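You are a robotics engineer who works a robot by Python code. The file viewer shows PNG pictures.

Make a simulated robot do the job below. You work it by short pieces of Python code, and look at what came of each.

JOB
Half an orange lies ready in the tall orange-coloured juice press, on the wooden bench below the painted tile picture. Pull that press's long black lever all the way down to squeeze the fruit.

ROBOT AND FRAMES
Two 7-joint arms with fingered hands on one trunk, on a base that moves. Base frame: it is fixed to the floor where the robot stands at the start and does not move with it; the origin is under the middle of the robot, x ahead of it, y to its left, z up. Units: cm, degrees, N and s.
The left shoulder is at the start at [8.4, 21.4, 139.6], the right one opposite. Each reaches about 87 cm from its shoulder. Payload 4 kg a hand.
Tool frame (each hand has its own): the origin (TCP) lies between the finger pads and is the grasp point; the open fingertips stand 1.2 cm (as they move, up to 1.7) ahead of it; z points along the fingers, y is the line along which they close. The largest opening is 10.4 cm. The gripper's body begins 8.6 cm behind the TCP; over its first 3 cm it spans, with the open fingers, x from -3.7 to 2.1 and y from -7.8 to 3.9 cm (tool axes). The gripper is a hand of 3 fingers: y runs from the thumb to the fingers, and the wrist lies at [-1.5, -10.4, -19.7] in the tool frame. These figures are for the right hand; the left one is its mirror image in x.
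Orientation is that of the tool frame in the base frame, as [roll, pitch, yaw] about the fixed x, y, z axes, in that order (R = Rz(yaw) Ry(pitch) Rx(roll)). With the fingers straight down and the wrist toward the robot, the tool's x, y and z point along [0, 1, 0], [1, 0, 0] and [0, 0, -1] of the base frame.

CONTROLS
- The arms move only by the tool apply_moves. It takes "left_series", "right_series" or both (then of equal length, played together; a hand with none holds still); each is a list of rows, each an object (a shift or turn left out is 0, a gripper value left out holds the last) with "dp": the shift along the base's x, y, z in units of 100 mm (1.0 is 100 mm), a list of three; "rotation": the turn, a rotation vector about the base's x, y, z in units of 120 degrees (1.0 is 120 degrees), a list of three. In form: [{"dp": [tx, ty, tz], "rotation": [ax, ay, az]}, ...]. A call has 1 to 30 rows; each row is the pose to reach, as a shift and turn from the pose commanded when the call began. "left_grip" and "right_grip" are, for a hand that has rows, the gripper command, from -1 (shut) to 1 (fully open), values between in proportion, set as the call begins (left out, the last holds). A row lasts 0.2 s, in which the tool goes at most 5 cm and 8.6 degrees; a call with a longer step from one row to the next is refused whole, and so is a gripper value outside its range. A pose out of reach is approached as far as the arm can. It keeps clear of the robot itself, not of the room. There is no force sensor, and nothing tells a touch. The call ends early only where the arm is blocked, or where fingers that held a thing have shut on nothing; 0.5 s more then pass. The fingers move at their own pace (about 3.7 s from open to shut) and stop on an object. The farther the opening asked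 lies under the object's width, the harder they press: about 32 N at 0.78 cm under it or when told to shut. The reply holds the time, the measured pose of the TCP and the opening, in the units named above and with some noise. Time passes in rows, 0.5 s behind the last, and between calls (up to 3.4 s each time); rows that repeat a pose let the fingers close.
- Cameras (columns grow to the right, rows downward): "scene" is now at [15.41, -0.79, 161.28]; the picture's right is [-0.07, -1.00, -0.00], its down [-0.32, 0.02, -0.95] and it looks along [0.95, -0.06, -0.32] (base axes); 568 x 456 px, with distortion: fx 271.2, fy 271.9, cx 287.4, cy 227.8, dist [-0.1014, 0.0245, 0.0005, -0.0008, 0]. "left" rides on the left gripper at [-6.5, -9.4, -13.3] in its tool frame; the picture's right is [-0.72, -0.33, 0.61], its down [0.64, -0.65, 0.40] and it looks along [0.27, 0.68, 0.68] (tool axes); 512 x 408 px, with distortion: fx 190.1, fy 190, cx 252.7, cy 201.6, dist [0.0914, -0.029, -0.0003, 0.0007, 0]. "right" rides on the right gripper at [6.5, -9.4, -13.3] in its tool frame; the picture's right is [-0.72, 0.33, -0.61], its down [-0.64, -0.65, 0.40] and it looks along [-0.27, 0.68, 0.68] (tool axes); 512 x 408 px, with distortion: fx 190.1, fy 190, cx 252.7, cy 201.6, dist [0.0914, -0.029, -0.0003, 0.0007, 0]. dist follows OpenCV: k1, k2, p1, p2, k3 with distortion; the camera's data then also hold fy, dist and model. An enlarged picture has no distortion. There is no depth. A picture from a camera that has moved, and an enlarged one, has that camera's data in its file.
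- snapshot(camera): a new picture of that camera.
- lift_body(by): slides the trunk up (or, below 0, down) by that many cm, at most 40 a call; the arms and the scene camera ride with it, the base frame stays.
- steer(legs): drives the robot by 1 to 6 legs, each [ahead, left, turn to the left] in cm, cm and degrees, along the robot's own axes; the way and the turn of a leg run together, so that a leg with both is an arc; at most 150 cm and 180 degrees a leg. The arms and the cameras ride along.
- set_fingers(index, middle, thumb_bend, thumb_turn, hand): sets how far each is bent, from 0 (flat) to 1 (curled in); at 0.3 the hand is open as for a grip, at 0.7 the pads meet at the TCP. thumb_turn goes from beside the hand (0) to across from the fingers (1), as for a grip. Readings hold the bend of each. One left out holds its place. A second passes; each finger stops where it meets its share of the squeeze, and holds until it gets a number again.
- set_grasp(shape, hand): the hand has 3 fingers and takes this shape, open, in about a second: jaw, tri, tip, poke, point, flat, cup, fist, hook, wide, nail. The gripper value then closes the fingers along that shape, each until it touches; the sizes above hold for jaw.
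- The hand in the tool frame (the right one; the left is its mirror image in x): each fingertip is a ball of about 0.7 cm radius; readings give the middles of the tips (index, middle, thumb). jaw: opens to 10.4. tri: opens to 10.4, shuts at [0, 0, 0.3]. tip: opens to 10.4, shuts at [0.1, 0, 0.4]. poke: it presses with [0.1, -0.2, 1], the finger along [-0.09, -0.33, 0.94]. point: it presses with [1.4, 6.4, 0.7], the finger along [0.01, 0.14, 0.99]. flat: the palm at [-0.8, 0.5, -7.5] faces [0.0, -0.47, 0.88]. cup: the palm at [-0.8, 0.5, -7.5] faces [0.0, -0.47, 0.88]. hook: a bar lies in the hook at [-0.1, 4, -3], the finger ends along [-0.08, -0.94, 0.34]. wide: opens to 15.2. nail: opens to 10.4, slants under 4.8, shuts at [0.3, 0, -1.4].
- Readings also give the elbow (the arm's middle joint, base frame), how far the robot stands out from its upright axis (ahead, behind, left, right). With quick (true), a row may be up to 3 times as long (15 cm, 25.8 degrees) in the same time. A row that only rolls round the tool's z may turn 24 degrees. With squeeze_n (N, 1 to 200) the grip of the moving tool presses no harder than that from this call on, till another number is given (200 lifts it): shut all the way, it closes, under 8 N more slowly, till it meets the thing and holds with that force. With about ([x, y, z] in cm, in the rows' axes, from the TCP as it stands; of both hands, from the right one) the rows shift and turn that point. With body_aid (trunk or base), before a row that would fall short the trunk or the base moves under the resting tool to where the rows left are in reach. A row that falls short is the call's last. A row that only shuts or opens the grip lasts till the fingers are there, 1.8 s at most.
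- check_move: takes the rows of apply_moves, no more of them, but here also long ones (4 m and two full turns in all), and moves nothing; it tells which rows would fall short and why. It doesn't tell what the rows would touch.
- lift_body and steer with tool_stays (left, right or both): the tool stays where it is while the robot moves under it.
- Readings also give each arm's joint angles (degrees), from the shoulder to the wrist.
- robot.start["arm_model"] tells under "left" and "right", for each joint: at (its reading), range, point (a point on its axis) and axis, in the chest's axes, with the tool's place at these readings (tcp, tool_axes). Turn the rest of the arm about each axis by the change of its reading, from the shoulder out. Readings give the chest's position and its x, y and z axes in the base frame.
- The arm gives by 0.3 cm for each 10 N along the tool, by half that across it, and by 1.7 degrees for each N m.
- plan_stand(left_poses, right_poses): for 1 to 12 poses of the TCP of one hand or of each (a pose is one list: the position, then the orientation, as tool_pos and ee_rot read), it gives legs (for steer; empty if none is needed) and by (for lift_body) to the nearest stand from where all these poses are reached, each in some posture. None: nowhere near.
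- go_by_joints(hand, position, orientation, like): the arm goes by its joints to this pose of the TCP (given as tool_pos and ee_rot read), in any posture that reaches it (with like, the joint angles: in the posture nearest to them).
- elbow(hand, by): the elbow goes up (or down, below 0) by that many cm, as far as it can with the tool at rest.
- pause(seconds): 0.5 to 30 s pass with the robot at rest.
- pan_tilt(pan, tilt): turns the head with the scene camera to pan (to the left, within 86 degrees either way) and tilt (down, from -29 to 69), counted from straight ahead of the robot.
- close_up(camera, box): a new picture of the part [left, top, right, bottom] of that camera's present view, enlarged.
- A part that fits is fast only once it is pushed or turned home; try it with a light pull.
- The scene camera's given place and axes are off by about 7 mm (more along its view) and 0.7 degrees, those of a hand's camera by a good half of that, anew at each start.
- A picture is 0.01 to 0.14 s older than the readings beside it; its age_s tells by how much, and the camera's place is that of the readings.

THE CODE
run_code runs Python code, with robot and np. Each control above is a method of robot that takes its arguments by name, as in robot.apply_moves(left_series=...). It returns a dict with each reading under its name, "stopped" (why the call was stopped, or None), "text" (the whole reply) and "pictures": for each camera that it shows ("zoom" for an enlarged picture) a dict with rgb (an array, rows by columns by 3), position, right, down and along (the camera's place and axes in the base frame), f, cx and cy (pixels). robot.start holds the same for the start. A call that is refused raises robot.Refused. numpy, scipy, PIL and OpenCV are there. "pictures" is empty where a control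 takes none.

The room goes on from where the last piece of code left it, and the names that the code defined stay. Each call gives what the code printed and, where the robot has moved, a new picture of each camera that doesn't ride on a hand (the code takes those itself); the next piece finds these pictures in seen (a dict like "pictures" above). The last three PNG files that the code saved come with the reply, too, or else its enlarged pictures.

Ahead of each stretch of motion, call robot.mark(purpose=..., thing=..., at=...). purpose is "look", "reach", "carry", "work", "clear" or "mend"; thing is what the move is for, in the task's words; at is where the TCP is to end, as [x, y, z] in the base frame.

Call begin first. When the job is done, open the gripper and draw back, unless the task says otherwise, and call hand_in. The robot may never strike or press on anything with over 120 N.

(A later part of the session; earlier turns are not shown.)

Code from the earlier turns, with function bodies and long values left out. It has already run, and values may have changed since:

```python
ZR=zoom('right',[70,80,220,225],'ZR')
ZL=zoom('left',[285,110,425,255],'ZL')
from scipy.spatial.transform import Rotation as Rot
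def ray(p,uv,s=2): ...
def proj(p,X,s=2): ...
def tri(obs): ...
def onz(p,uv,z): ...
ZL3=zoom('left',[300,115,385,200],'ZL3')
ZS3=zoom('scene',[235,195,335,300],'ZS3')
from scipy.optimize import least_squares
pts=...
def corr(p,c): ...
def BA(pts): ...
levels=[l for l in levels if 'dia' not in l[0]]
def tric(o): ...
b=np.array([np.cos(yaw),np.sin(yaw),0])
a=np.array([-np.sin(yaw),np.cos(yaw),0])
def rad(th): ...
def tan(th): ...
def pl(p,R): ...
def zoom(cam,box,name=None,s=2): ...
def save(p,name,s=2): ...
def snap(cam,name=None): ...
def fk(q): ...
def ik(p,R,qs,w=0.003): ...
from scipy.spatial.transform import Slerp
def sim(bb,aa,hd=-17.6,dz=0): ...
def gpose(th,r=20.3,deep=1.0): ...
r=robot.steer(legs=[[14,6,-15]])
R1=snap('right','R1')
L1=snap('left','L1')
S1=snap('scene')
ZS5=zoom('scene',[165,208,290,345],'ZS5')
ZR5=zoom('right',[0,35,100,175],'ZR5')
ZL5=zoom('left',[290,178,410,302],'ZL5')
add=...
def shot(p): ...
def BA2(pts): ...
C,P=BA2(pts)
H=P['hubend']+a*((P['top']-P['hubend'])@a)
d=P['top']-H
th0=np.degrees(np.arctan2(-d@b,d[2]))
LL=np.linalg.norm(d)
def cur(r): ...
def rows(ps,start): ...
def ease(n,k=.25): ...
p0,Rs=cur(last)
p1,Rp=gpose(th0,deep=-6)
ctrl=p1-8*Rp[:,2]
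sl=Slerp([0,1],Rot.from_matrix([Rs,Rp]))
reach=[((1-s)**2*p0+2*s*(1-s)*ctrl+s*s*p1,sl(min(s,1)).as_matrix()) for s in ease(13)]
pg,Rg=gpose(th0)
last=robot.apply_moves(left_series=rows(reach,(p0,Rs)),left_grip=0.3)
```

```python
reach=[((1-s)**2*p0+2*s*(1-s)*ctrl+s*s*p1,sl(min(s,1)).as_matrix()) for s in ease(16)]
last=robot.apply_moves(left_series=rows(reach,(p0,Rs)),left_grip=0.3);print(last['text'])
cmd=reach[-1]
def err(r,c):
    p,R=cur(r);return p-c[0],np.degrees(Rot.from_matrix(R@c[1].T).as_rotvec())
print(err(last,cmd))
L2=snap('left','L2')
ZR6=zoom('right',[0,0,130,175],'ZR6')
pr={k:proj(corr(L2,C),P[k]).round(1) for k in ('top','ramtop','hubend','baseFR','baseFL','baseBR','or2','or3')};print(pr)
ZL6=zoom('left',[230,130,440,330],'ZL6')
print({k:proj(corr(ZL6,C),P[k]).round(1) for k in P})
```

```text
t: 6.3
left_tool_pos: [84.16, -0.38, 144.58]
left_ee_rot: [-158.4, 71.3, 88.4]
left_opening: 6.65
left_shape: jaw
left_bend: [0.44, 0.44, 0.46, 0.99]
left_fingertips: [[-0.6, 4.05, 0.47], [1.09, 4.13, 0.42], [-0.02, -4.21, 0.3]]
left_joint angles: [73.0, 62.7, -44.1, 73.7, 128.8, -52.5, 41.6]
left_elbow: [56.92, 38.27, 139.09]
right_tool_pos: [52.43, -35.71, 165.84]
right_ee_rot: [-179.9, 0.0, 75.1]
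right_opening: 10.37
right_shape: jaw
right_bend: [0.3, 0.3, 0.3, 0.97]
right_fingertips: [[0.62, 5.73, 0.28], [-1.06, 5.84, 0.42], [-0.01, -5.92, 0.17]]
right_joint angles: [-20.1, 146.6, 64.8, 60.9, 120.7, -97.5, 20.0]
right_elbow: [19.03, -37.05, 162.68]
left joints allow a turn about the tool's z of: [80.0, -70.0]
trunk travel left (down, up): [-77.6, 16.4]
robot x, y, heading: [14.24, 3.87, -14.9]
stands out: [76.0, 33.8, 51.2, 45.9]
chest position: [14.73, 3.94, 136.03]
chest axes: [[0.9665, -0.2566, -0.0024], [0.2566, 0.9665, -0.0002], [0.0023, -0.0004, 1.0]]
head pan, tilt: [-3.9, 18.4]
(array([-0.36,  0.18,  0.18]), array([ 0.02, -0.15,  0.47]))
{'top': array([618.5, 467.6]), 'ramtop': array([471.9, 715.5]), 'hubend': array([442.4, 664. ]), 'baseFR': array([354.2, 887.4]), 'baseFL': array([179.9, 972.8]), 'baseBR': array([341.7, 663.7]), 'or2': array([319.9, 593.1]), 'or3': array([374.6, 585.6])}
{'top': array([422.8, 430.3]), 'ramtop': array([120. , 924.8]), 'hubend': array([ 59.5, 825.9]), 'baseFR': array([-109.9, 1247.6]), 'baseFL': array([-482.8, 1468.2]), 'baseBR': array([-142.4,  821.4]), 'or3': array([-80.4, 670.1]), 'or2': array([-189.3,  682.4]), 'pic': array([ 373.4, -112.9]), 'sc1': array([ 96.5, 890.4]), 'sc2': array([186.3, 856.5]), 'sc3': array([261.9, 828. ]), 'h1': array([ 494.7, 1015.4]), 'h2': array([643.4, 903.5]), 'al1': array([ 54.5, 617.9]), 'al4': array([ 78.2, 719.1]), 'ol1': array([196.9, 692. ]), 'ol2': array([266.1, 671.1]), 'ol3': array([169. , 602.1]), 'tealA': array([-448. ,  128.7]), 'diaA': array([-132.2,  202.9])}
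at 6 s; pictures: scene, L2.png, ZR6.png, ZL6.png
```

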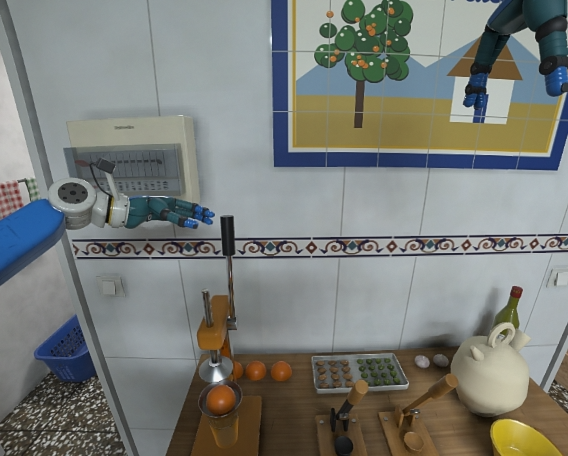

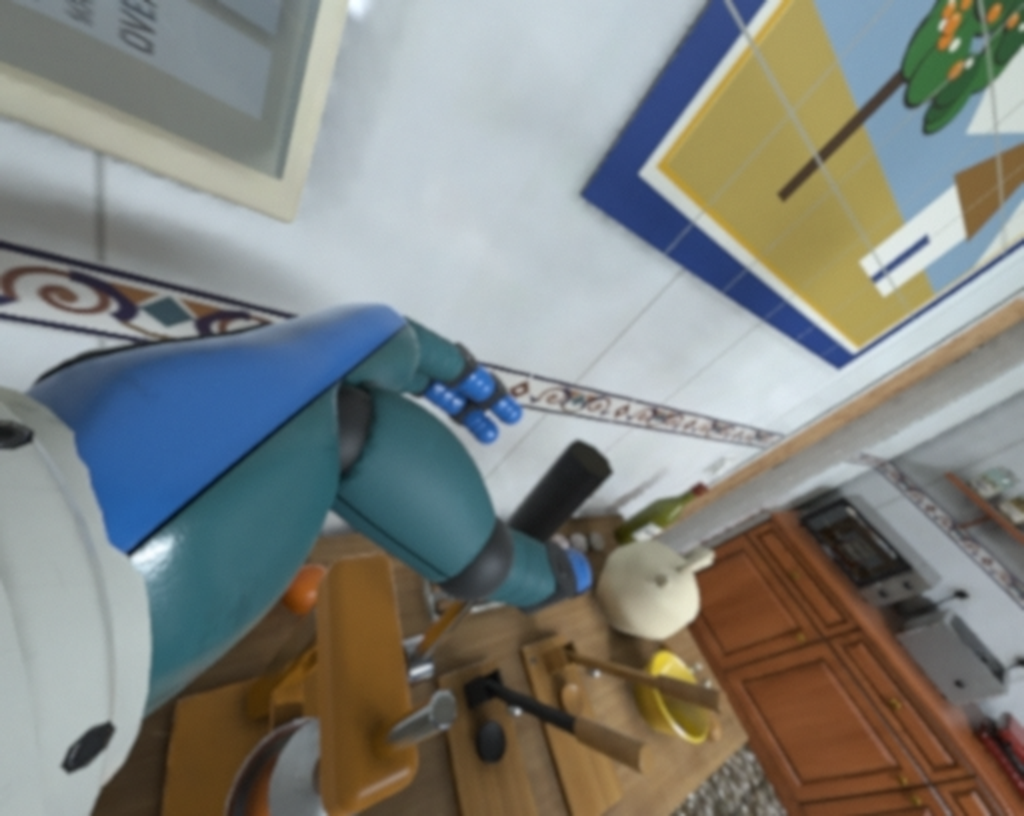

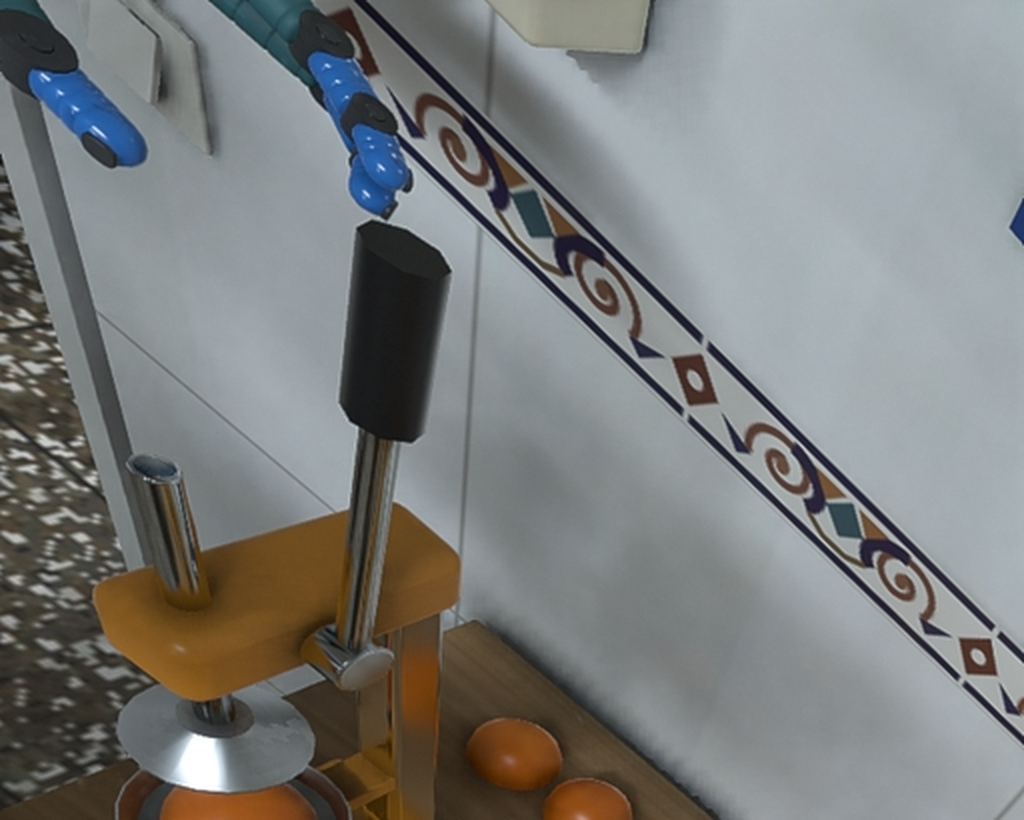

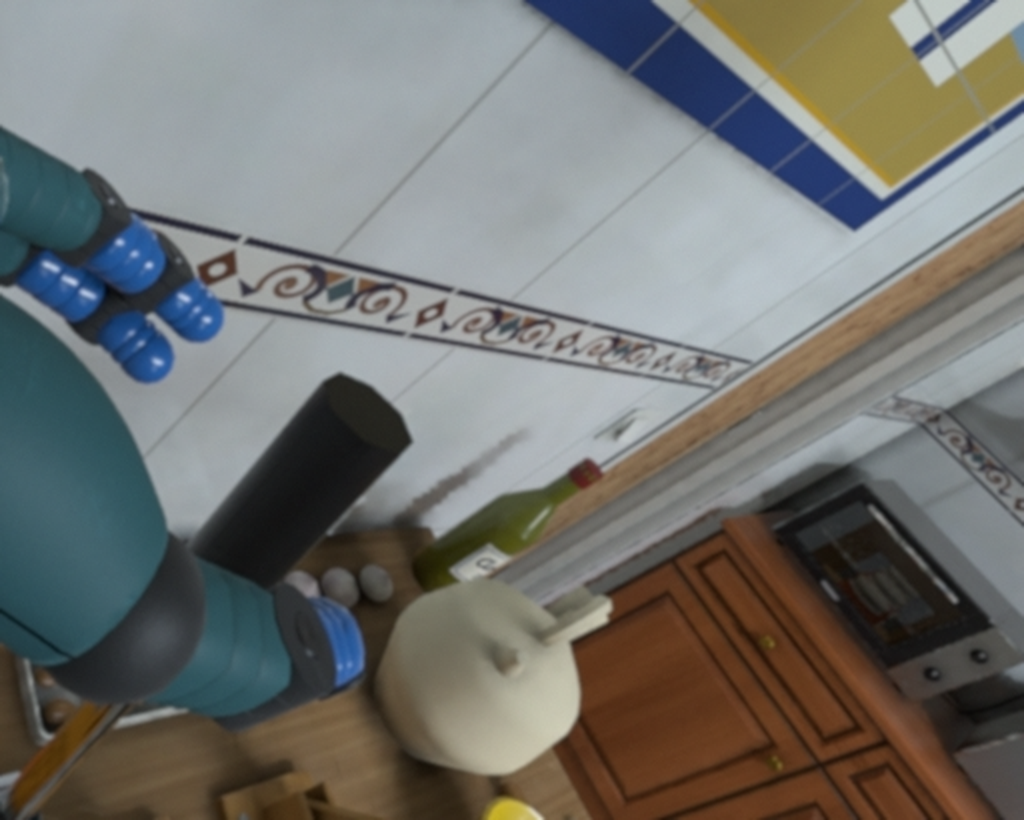

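```python
print({k:v for k,v in L2.items() if k!='rgb'})
print(proj(corr(L2,C),P['pic']))
ZL7=zoom('left',[165,290,335,408],'ZL7')
print({k:proj(corr(ZL7,C),P[k]).round(1).tolist() for k in P})
ZS7=zoom('scene',[160,190,260,270],'ZS7')
p,R=cur(last);FT=[p+R@np.array(t) for t in last['left_fingertips']]
for z in (ZS7,ZR6,ZL6): print([proj(corr(z,C),t).round(1) for t in FT+[P['top']]])
```

```text
{'position': array([ 80.65,  12.77, 155.83]), 'right': array([-0.55, -0.64,  0.54]), 'down': array([-0.75,  0.1 , -0.65]), 'along': array([ 0.36, -0.76, -0.54]), 'f': 190.1, 'cx': 252.7, 'cy': 201.6, 'fy': 190.0, 'dist': array([ 0.09, -0.03, -0.  ,  0.  ,  0.  ]), 'model': 'radial', 'age_s': 0.028, 'cam': 2}
[596.22 203.35]
{'top': [874.6, -257.8], 'ramtop': [427.1, 473.0], 'hubend': [337.8, 326.9], 'baseFR': [87.5, 950.0], 'baseFL': [-463.7, 1276.1], 'baseBR': [39.4, 320.3], 'or3': [131.0, 96.7], 'or2': [-29.9, 114.8], 'pic': [801.7, -1060.6], 'sc1': [392.5, 422.2], 'sc2': [525.1, 372.1], 'sc3': [636.9, 330.1], 'h1': [981.0, 606.9], 'h2': [1200.6, 441.6], 'al1': [330.3, 19.5], 'al4': [365.4, 169.1], 'ol1': [540.8, 129.0], 'ol2': [643.1, 98.1], 'ol3': [499.6, -3.8], 'tealA': [-412.2, -703.4], 'diaA': [54.5, -593.8]}
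[array([564.7, 319.6]), array([543., 399.]), array([374.7, 434. ]), array([767.3, 299.9])]
[array([389.8, 177.2]), array([376.4, 202.4]), array([121.2, 148.4]), array([402.2, 253.1])]
[array([192.3, 327. ]), array([143.3, 365.2]), array([311.3, 647.5]), array([422.8, 430.3])]
at 6 s; pictures: ZL7.png, ZS7.png
```

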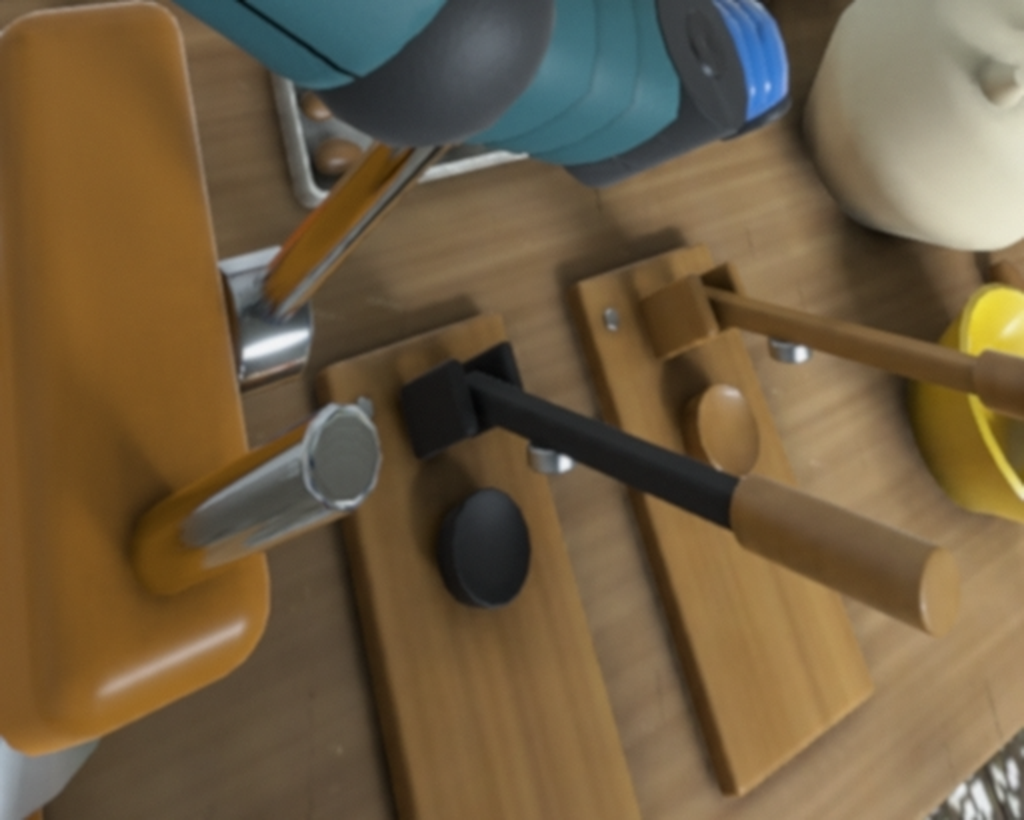

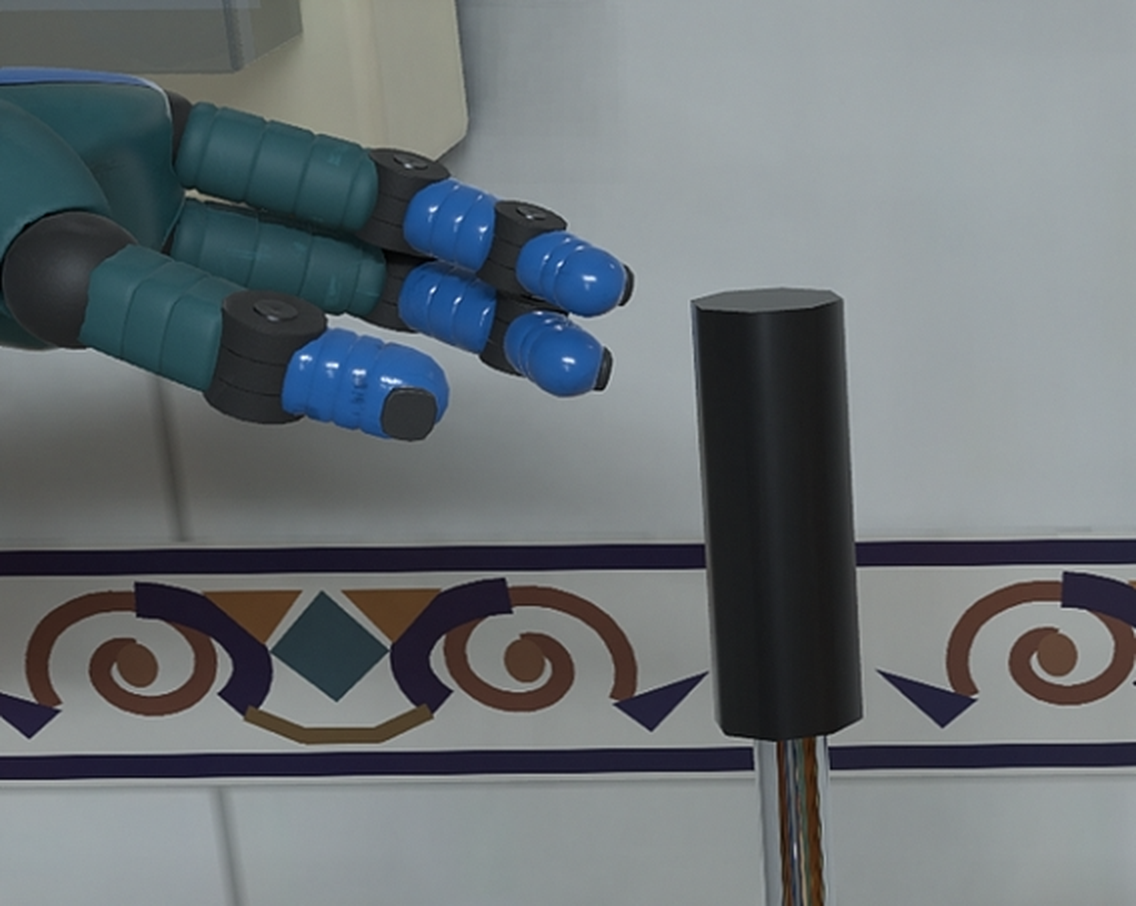

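```python
add={'top':[(ZL6,(367,414)),(ZS7,(767,299)),(ZR6,(403,251))],
'ramtop':[(ZL7,(345,456)),(ZR6,(154,466))],'hubend':[(ZR6,(365,668))],
'sc3':[(ZL7,(611,319))],'h1':[(ZL7,(940,591))],'al4':[(ZL7,(336,157))],'pic':[(L2,(582,193))],'tealA':[(L2,(167,312)),(ZS7,(329,645)),(ZR6,(532,214))],'diaA':[(ZR6,(693,380))],'or2':[(ZR6,(514,754))]}
pts3={k:pts[k]+add.get(k,[]) for k in pts}
pH,RH=cur(last);ft=np.array(last['left_fingertips'])
fobs=[(ZS7,[(590,281),(568,361),(402,386)]),(ZR6,[(387,168),(372,192),(118,140)]),(ZL6,[(198,316),(149,357),None])]
def BA3(pts):
    names=list(pts);X0=np.array([P[k] for k in names])
    shots=sorted({shot(p) for k in pts for p,_ in pts[k]});ns=len(shots)
    # rows: 3 mounts, left arm error in first posture, left hand error now, shots
    sig=np.array([[.4,.4,.7,.45,.45,.45],[.4,.4,.5,.45,.45,.45],[.25,.25,.4,.25,.25,.25],[.35]*3+[.4]*3,[.35]*3+[.4]*3]+[[.08]*3+[.1]*3]*ns);n=sig.size
    def res(x):
        c=x[:n].reshape(-1,6);X=dict(zip(names,x[n:].reshape(-1,3)));r=list((c/sig).ravel());cache={}
        dR=Rot.from_rotvec(np.radians(c[4,3:])).as_matrix()
        def cam(p):
            if id(p) not in cache:
                now=shot(p)==shot(L2)
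                e=c[:3]+(0 if now else c[5+shots.index(shot(p))])
                if p['cam']==2 and not now: e=e+c[3]
                q=corr(p,e)
                if now:
                    q['position']=pH+c[4,:3]+dR@(q['position']-pH)
                    for k in ('right','down','along'): q[k]=dR@q[k]
                cache[id(p)]=q
            return cache[id(p)]
        for k in names:
            for p,uv in pts[k]: r+=list((proj(cam(p),X[k])-uv)/(3 if k.startswith('base') else 1.5))
        for p,uvs in fobs:
            for t,uv in zip(ft,uvs):
                if uv: r+=list((proj(cam(p),pH+c[4,:3]+dR@RH@t)-uv)/3)
        for g,s in levels:
            z=np.array([X[k][2] for k in g]);r+=list((z-z.mean())/s)
        return np.array(r)
    s=least_squares(res,np.r_[np.zeros(n),X0.ravel()])
    print(s.x[:n].reshape(-1,6),'cost',s.cost)
    return s.x[:n].reshape(-1,6),dict(zip(names,s.x[n:].reshape(-1,3)))
CC,P3=BA3(pts3)
for k in ('top','ramtop','hubend','baseFR','baseFL','baseBR'): print(k,P3[k])
for u,v in (('baseBR','baseFR'),('baseFL','baseFR'),('sc1','sc3'),('tealA','diaA')):
    d=P3[u]-P3[v];print(np.linalg.norm(d),np.degrees(np.arctan2(d[1],d[0])))
Hw=P3['hubend']+a*((P3['top']-P3['hubend'])@a)
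d=P3['top']-Hw; print(Hw,np.degrees(np.arctan2(-d@b,d[2])),np.linalg.norm(d), 'in hand readings',Hw-CC[4,:3])
```

```text
[[-0.07  0.71  0.12 -0.08 -0.39  0.43]
 [ 0.11  0.14  0.22  0.02  0.44 -0.47]
 [-0.28 -0.01  0.27 -0.05 -0.15  0.06]
 [-0.21 -0.16 -0.36  0.05 -0.25  0.05]
 [ 0.1  -0.15  0.16  0.06 -0.03 -0.22]
 [ 0.01  0.08 -0.    0.04 -0.08  0.1 ]
 [-0.02 -0.05  0.01 -0.05  0.06 -0.08]
 [-0.12  0.1   0.4   0.21 -0.36  0.34]
 [ 0.12 -0.09 -0.4  -0.21  0.38 -0.37]
 [-0.01  0.12 -0.03  0.03 -0.02  0.05]
 [ 0.   -0.13  0.01 -0.03 -0.   -0.05]
 [-0.    0.   -0.    0.   -0.   -0.  ]] cost 1146.2477324928198
top [ 83.68  -5.59 145.17]
ramtop [ 78.26   0.35 132.  ]
hubend [ 80.8   -5.59 120.8 ]
baseFR [67.19 -4.56 86.66]
baseFL [72.1  11.09 86.61]
baseBR [ 87.72 -11.01  86.66]
21.519724767165627 -17.44372584973905
16.395314760455626 72.55586345461451
18.028306984988568 72.43228417884531
13.039388681306429 74.85792876228015
[ 81.06  -4.76 120.8 ] -6.433027817137552 24.520840400880097 in hand readings [ 80.96  -4.62 120.64]
at 6 s; pictures: none, as the robot has not moved
```

```python
pts3['or2']=pts['or2']
CC,P3=BA3(pts3)
for k in ('top','ramtop','hubend','baseFR','baseFL','baseBR'): print(k,P3[k])
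for u,v in (('baseBR','baseFR'),('baseFL','baseFR'),('sc1','sc3'),('tealA','diaA')):
    d=P3[u]-P3[v];print(np.linalg.norm(d),np.degrees(np.arctan2(d[1],d[0])))
Hw=P3['hubend']+a*((P3['top']-P3['hubend'])@a)
d=P3['top']-Hw; print(Hw,np.degrees(np.arctan2(-d@b,d[2])),np.linalg.norm(d), 'in hand readings',Hw-CC[4,:3])
q=corr(ZS7,CC);dist=(P3['top']-q['position'])@q['along'];print('handle dia',153/2/q['f']*dist)
print([ (rr,proj(q,Hw+d/np.linalg.norm(d)*rr).round()) for rr in (15,16,17)])
```

```text
[[-0.12  0.33  0.42 -0.33 -0.48  0.16]
 [-0.   -0.1   0.76  0.07  0.12 -0.49]
 [-0.32  0.06  0.34  0.02 -0.04 -0.  ]
 [-0.36 -0.06 -0.07  0.13 -0.14 -0.06]
 [ 0.09 -0.08  0.21 -0.01  0.1   0.01]
 [-0.01 -0.   -0.01 -0.01 -0.02  0.02]
 [ 0.    0.02  0.02 -0.01 -0.   -0.01]
 [-0.04 -0.04  0.01  0.08  0.01  0.03]
 [ 0.04  0.04  0.01 -0.08 -0.   -0.06]
 [-0.01  0.06  0.   -0.03  0.01  0.03]
 [-0.   -0.06 -0.01  0.04 -0.02 -0.04]
 [-0.    0.   -0.   -0.    0.   -0.  ]] cost 33.053812787234136
top [ 83.68  -5.49 145.22]
ramtop [ 78.22   0.41 132.2 ]
hubend [ 80.61  -5.48 121.18]
baseFR [67.32 -4.76 86.64]
baseFL [72.19 10.88 86.58]
baseBR [ 87.81 -11.2   86.64]
21.48796095494702 -17.448455471040027
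16.37452680417421 72.68385295877071
17.9978411684892 72.5057316305105
13.146163741235176 72.4517685211762
[ 80.89  -4.61 121.18] -6.956811725844281 24.219129729855393 in hand readings [ 80.8   -4.53 120.97]
handle dia 2.8173744182182268
[(15, array([792., 778.])), (16, array([789., 728.])), (17, array([786., 677.]))]
at 6 s; pictures: none, as the robot has not moved
```

```python
C=CC[:3];P=P3
yaw=np.radians(-17.5)
b=np.array([np.cos(yaw),np.sin(yaw),0]);a=np.array([-np.sin(yaw),np.cos(yaw),0])
H=Hw-CC[4,:3];th0=-7.0;LL=24.2;RG_=20.8;DEEP=0.6
G=lambda t:gpose(t,RG_,DEEP)
cmd=cur(last);pg,Rg=G(th0)
ctrl=pg-3.5*Rg[:,2];sl=Slerp([0,1],Rot.from_matrix([cmd[1],Rg]))
ps=[((1-s)**2*cmd[0]+2*s*(1-s)*ctrl+s*s*pg,sl(min(s,1)).as_matrix()) for s in ease(7,.35)]
robot.mark(purpose='reach',thing="the juice press's long black lever",at=[float(v) for v in pg])
last=robot.apply_moves(left_series=rows(ps,cmd),left_grip=0.0);cmd=ps[-1];print(last['text']);print(err(last,cmd))
ZR8=zoom('right',[0,0,130,175],'ZR8');ZL8=zoom('left',[200,160,360,340],'ZL8');ZS8=zoom('scene',[170,195,270,275],'ZS8')
p,R=cur(last);FT=[p+R@np.array(t) for t in last['left_fingertips']]
for z in (ZR8,ZS8): print([proj(corr(z,C),t+CC[4,:3]).round(1) for t in FT],proj(corr(z,C),P['top']))
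print([proj(corr(ZL8,C),t).round(1) for t in FT],proj(corr(ZL8,C),P['top']-CC[4,:3]))
```

```text
t: 8.2
left_tool_pos: [82.97, -6.12, 141.43]
left_ee_rot: [-157.9, 71.3, 88.3]
left_opening: 5.11
left_shape: jaw
left_bend: [0.5, 0.5, 0.51, 1.0]
left_fingertips: [[-0.63, 3.34, 0.46], [1.07, 3.27, 0.38], [-0.06, -3.23, 0.29]]
left_joint angles: [73.0, 58.6, -48.0, 77.3, 125.3, -45.3, 44.5]
left_elbow: [58.21, 35.88, 138.24]
right_tool_pos: [52.41, -35.75, 165.84]
right_ee_rot: [-179.9, 0.0, 75.1]
right_opening: 10.37
right_shape: jaw
right_bend: [0.3, 0.3, 0.3, 0.97]
right_fingertips: [[0.62, 5.73, 0.28], [-1.06, 5.84, 0.42], [-0.01, -5.92, 0.17]]
right_joint angles: [-20.0, 146.4, 64.8, 61.2, 120.6, -97.4, 20.2]
right_elbow: [19.15, -37.0, 162.6]
left joints allow a turn about the tool's z of: [90.0, -80.0]
trunk travel left (down, up): [-77.6, 16.4]
robot x, y, heading: [14.24, 3.87, -14.9]
stands out: [75.9, 33.8, 49.8, 46.0]
chest position: [14.7, 3.85, 136.13]
chest axes: [[0.9665, -0.2566, -0.0023], [0.2566, 0.9665, 0.0], [0.0022, -0.0006, 1.0]]
head pan, tilt: [-3.9, 18.4]
(array([-0.  , -0.31, -0.01]), array([ 0.01, -0.05, -0.2 ]))
[array([505.9, 352.5]), array([487. , 371.5]), array([331.5, 355.5])] [403.51 252.09]
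[array([785.9, 376.5]), array([758.6, 455.8]), array([674. , 481.6])] [651.14 247.67]
[array([412.1, 234.6]), array([355.1, 283.9]), array([516.7, 521.8])] [509.95 228.13]
at 8 s; pictures: scene, ZR8.png, ZL8.png, ZS8.png
```

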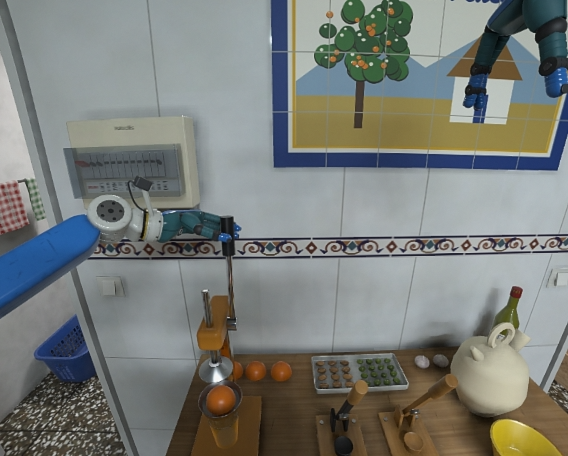

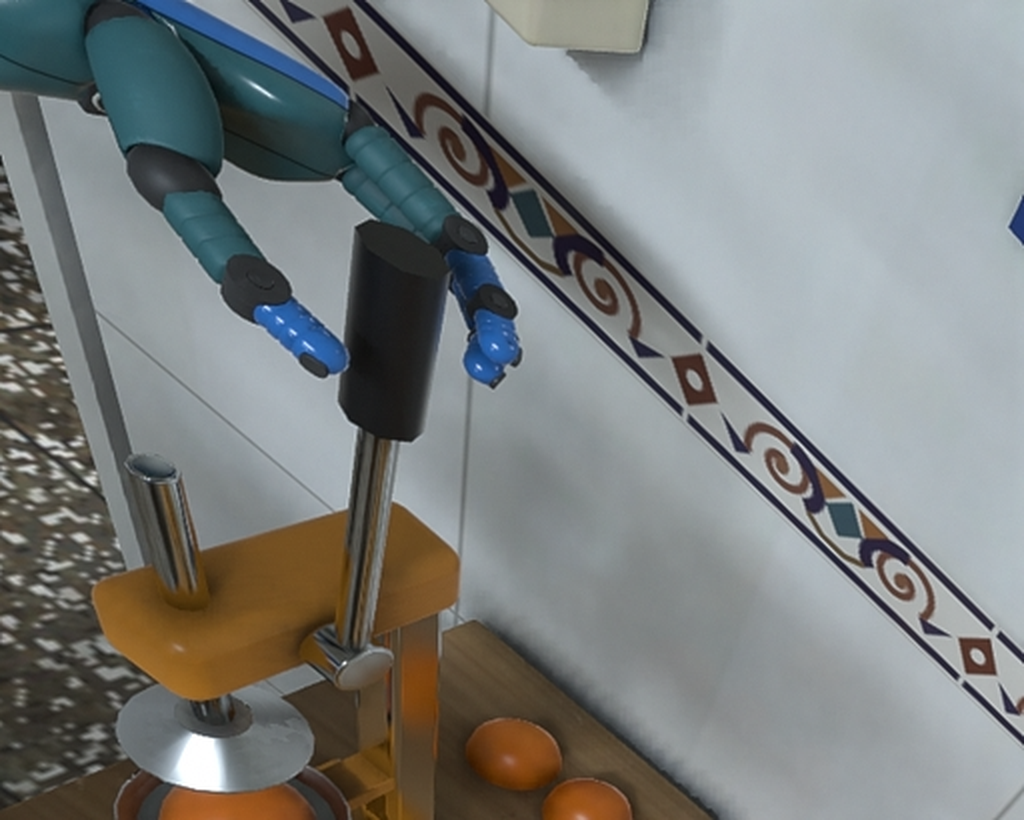

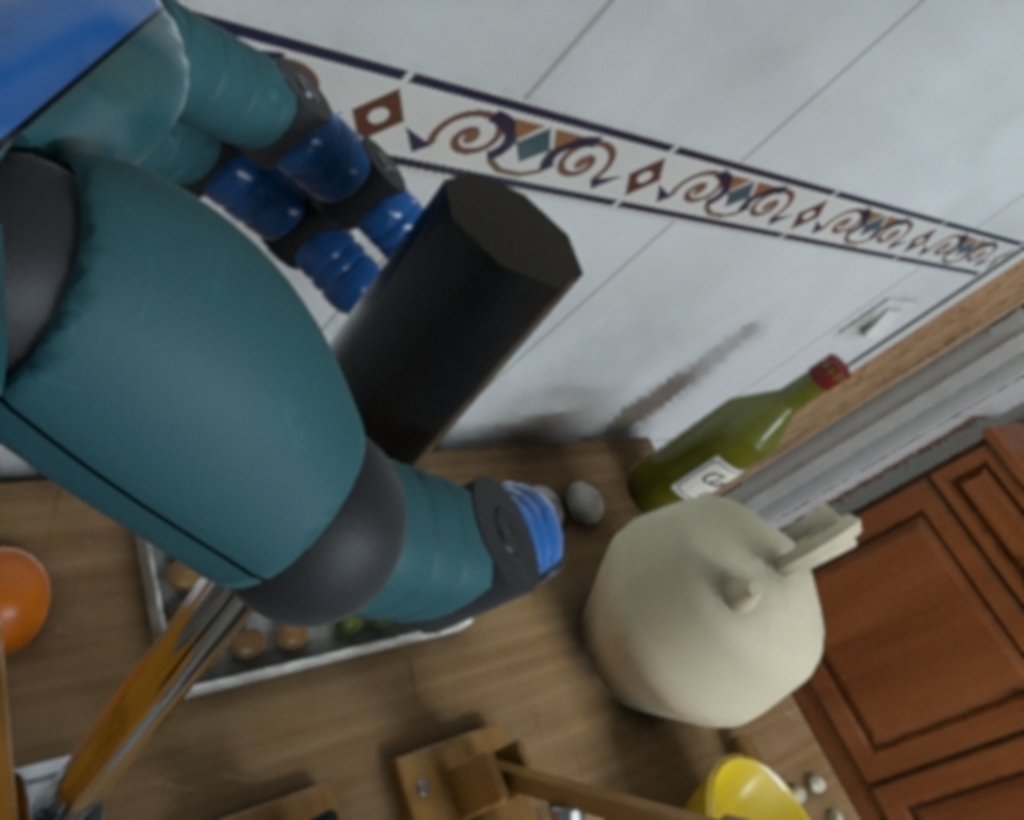

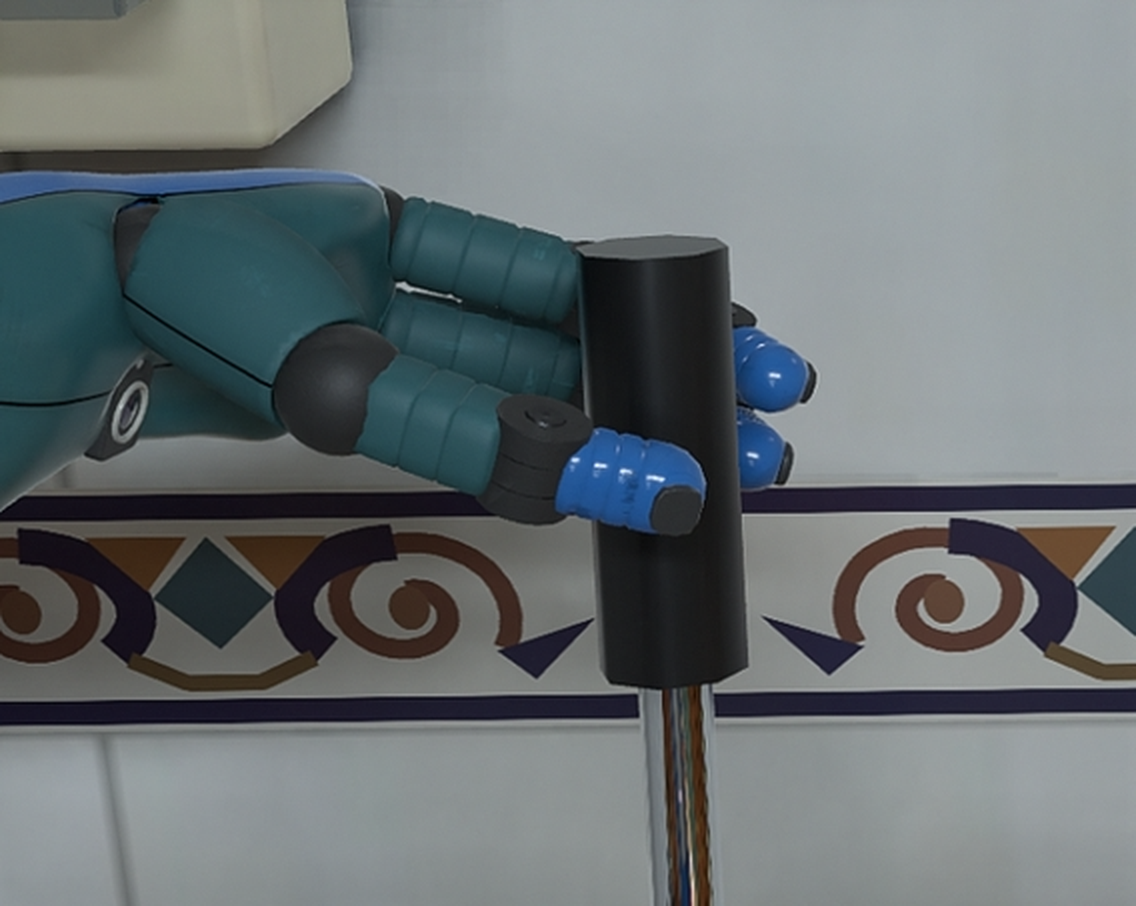

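```python
e0=err(last,cmd)
last=robot.apply_moves(left_series=[{'dp':[0,0,0]}]*2,left_grip=-1)
def rep(th):
    e,er=err(last,cmd)
    print('th',th,'t',last['t'],'stopped',last['stopped'],'open',last['left_opening'],'tips',last['left_fingertips'],'bend',last['left_bend'])
    print(' err rad/tan/a',np.array([e@rad(th),e@tan(th),e@a]),'rot',np.array([er@rad(th),er@tan(th),er@a]),'q',last['left_joint angles'],'elbow',last['left_elbow'])
rep(th0)
def arc(t0,t1,n,k=.25):
    global last,cmd
    ps=[G(t0+(t1-t0)*s) for s in ease(n,k)]
    robot.mark(purpose='work',thing="the juice press's long black lever",at=[float(v) for v in ps[-1][0]])
    last=robot.apply_moves(left_series=rows(ps,cmd));cmd=ps[-1];rep(t1)
if 1.5<last['left_opening']<3.4 and not last['stopped']:
    arc(th0,45,11)
ZR9=zoom('right',[0,35,110,215],'ZR9');ZL9=zoom('left',[200,160,360,340],'ZL9');ZS9=zoom('scene',[130,250,290,430],'ZS9')
```

```text
th -7.0 t 10.6 stopped None open 1.21 tips [[-0.36, 0.6, 0.07], [1.14, 0.69, 0.08], [-0.09, -0.65, 0.01]] bend [0.72, 0.71, 0.66, 1.0]
 err rad/tan/a [ 0.13  0.29 -1.17] rot [-0.59 -0.08 -0.02] q [73.0, 58.5, -48.1, 77.8, 125.3, -45.1, 44.9] elbow [58.21, 35.88, 138.24]
at 11 s; pictures: scene, ZR9.png, ZL9.png, ZS9.png
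```

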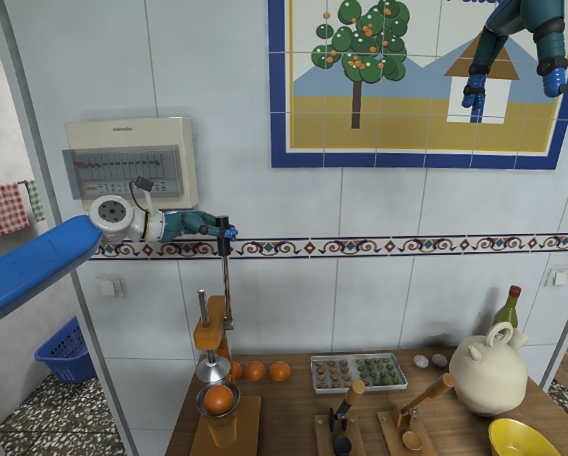

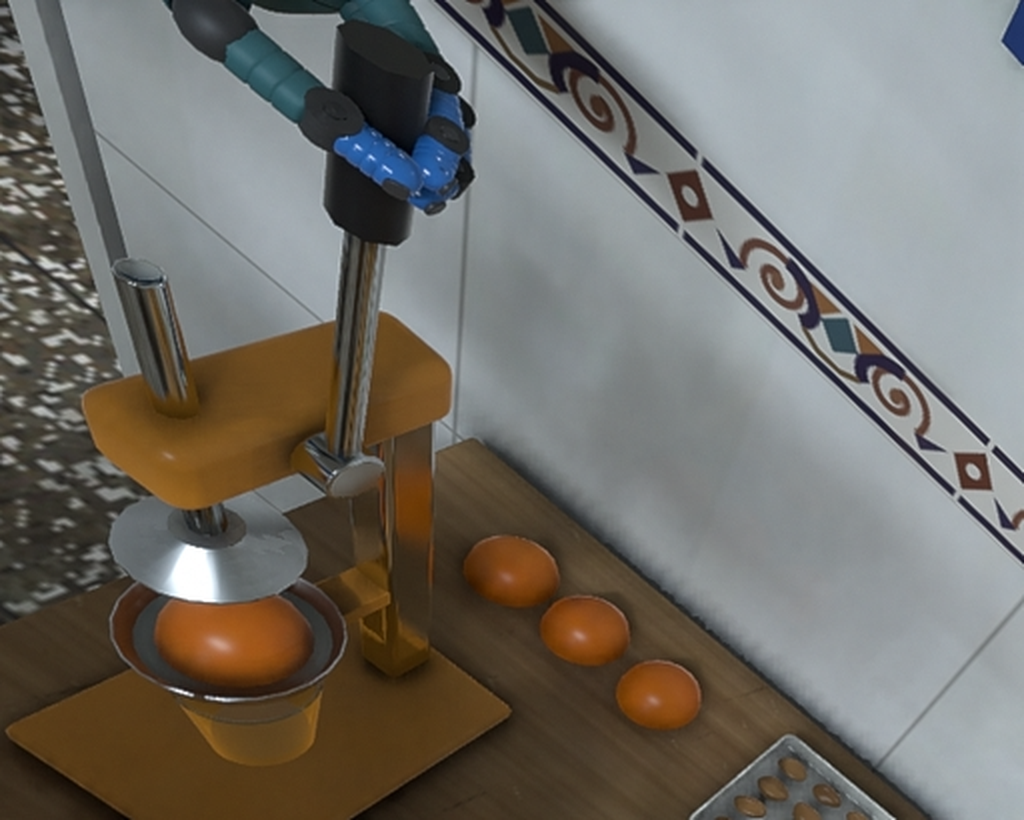

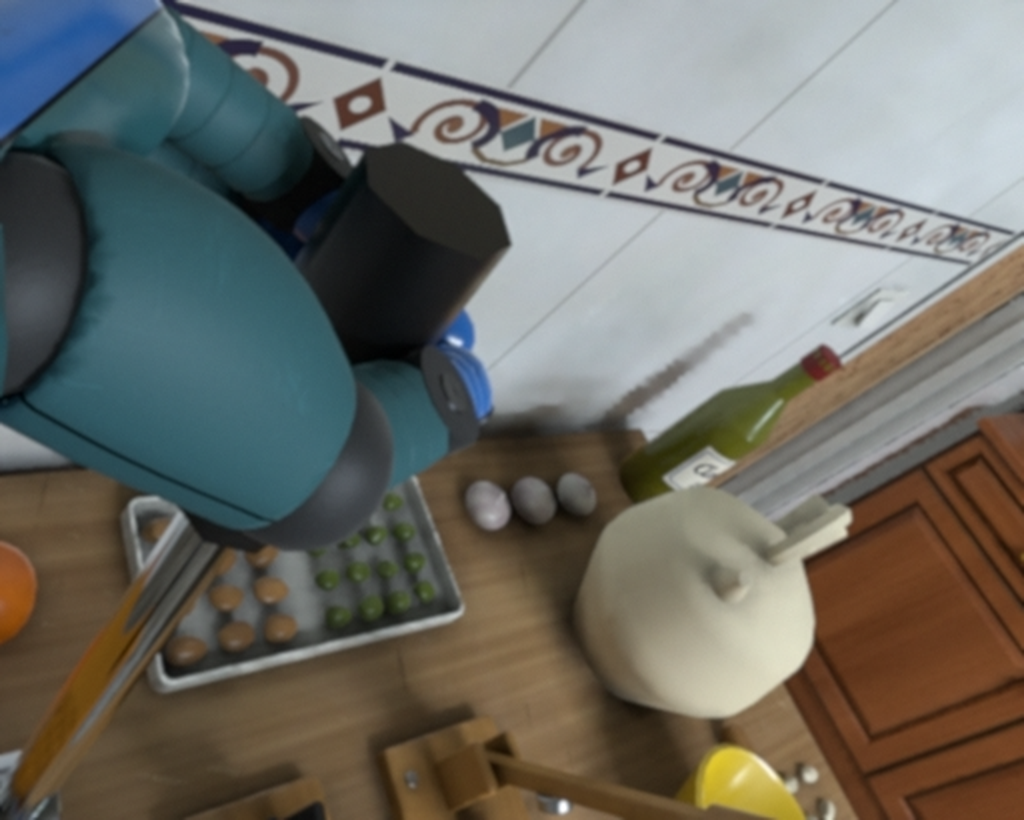

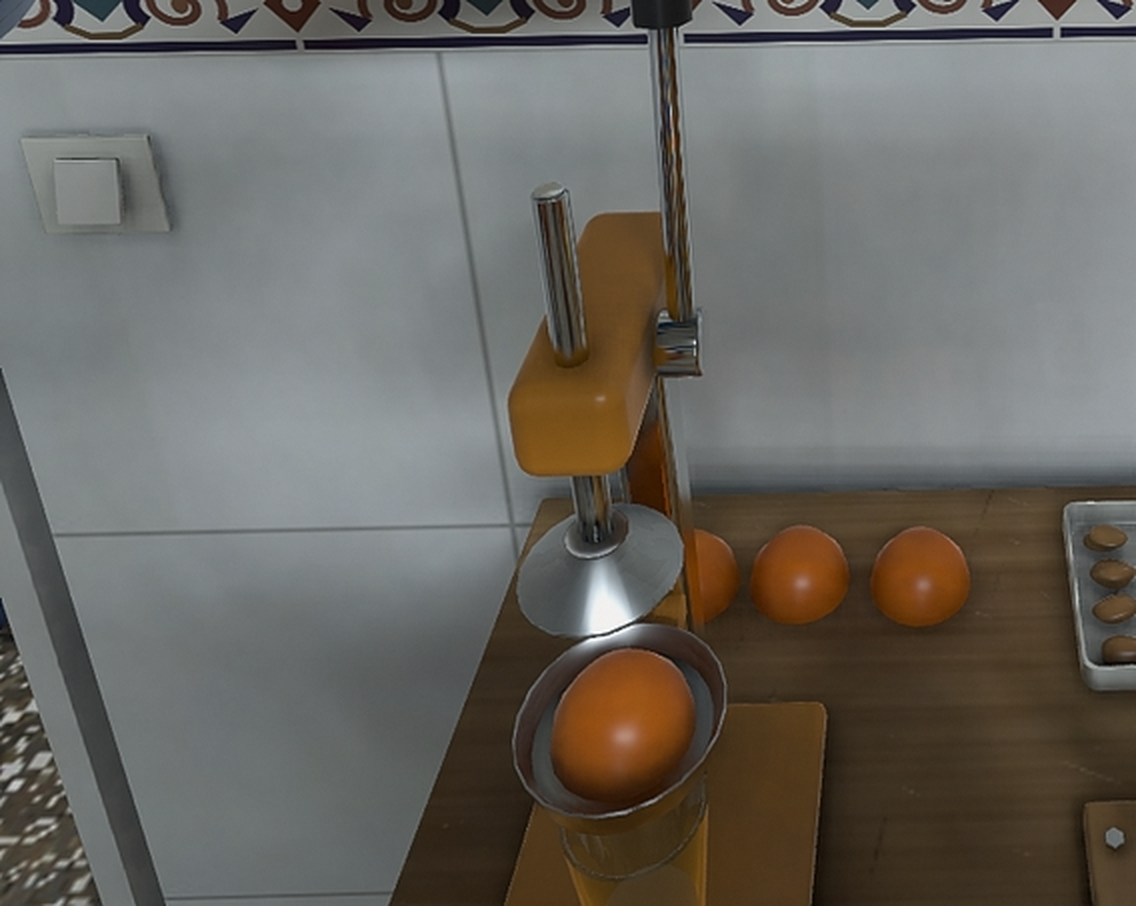

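```python
print(last['text'])
for z in (ZR9,ZS9): print({k:proj(corr(z,C),P[k]).round(1).tolist() for k in ('top','ramtop','hubend','baseFL','baseBR','or2','or3','sc1','tealA','diaA')})
p,R=cur(last)
X,e=tric([(ZR9,(385,50)),(ZL9,(436,200))]);print(X,e,'in tool',R.T@(X-p), 'vs',P['top'])
print(proj(corr(ZL9,C),P['top']-CC[4,:3]))
print('handle pt in tool', R.T@(H+RG_*rad(th0)-p))
```

```text
t: 10.6
left_tool_pos: [82.36, -6.84, 141.6]
left_ee_rot: [-157.8, 71.3, 88.0]
left_opening: 1.21
left_shape: jaw
left_bend: [0.72, 0.71, 0.66, 1.0]
left_fingertips: [[-0.36, 0.6, 0.07], [1.14, 0.69, 0.08], [-0.09, -0.65, 0.01]]
left_joint angles: [73.0, 58.5, -48.1, 77.8, 125.3, -45.1, 44.9]
left_elbow: [58.21, 35.88, 138.24]
right_tool_pos: [52.2, -36.08, 165.68]
right_ee_rot: [-179.9, -0.3, 75.0]
right_opening: 10.37
right_shape: jaw
right_bend: [0.3, 0.3, 0.3, 0.97]
right_fingertips: [[0.62, 5.73, 0.28], [-1.06, 5.84, 0.42], [-0.01, -5.92, 0.17]]
right_joint angles: [-20.1, 146.6, 64.8, 61.1, 120.7, -97.4, 20.2]
right_elbow: [19.09, -36.82, 162.67]
left joints allow a turn about the tool's z of: [90.0, -80.0]
trunk travel left (down, up): [-77.6, 16.4]
robot x, y, heading: [14.23, 3.87, -14.9]
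stands out: [74.0, 33.9, 49.2, 46.6]
chest position: [14.35, 3.42, 135.92]
chest axes: [[0.9665, -0.2566, -0.0007], [0.2566, 0.9665, 0.004], [-0.0003, -0.0041, 1.0]]
head pan, tilt: [-3.9, 18.4]
{'top': [398.5, 63.2], 'ramtop': [149.4, 279.6], 'hubend': [361.7, 483.7], 'baseFL': [1.0, 729.5], 'baseBR': [508.4, 709.5], 'or2': [583.1, 629.1], 'or3': [657.6, 694.2], 'sc1': [591.3, 906.7], 'tealA': [529.2, 31.3], 'diaA': [691.0, 196.9]}
{'top': [660.8, -151.7], 'ramtop': [558.4, 192.1], 'hubend': [709.5, 343.7], 'baseFL': [439.0, 1138.8], 'baseBR': [823.7, 705.1], 'or2': [799.5, 574.6], 'or3': [920.7, 577.0], 'sc1': [1113.2, 837.4], 'tealA': [484.0, -7.0], 'diaA': [676.9, -2.9]}
[ 83.84  -4.92 145.19] [[-0.9, 1.0], [0.3, -3.3]] in tool [-2.77  0.17 -3.32] vs [ 83.68  -5.49 145.22]
[456.78 211.96]
handle pt in tool [ 0.49  0.17 -1.69]
at 11 s; pictures: none, as the robot has not moved
```

```python
p,R=cur(last)
def ontool(z,uv,x):
    o,d=ray(corr(z,C),uv);o=R.T@(o-p-CC[4,:3]);d=R.T@d;return o+d*(x-o[0])/d[0]
ZR10=zoom('right',[20,5,105,100],'ZR10')
for nm,uv,x in (('itip',(427,178),-.36),('DIP',(448,131),-1.2),('PIP',(440,72),-1.5),('ttip',(402,180),-.1),('tIP',(336,111),-1.1)): print(nm,ontool(ZR9,uv,x))
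Xr=X-CC[4,:3]
for rr in (19.5,20.8,21.8): print(rr,R.T@(Xr-(LL-rr)*rad(th0)-p))
ZS10=zoom('scene',[170,195,270,275],'ZS10')
```

```text
itip [-0.36 -0.    0.28]
DIP [-1.2   1.52 -1.16]
PIP [-1.5   2.61 -3.35]
ttip [-0.1  -0.84  0.23]
tIP [-1.1  -2.18 -1.77]
19.5 [ 1.92  0.08 -1.83]
20.8 [ 0.68  0.08 -2.23]
21.8 [-0.27  0.08 -2.54]
at 11 s; pictures: ZR10.png, ZS10.png
```

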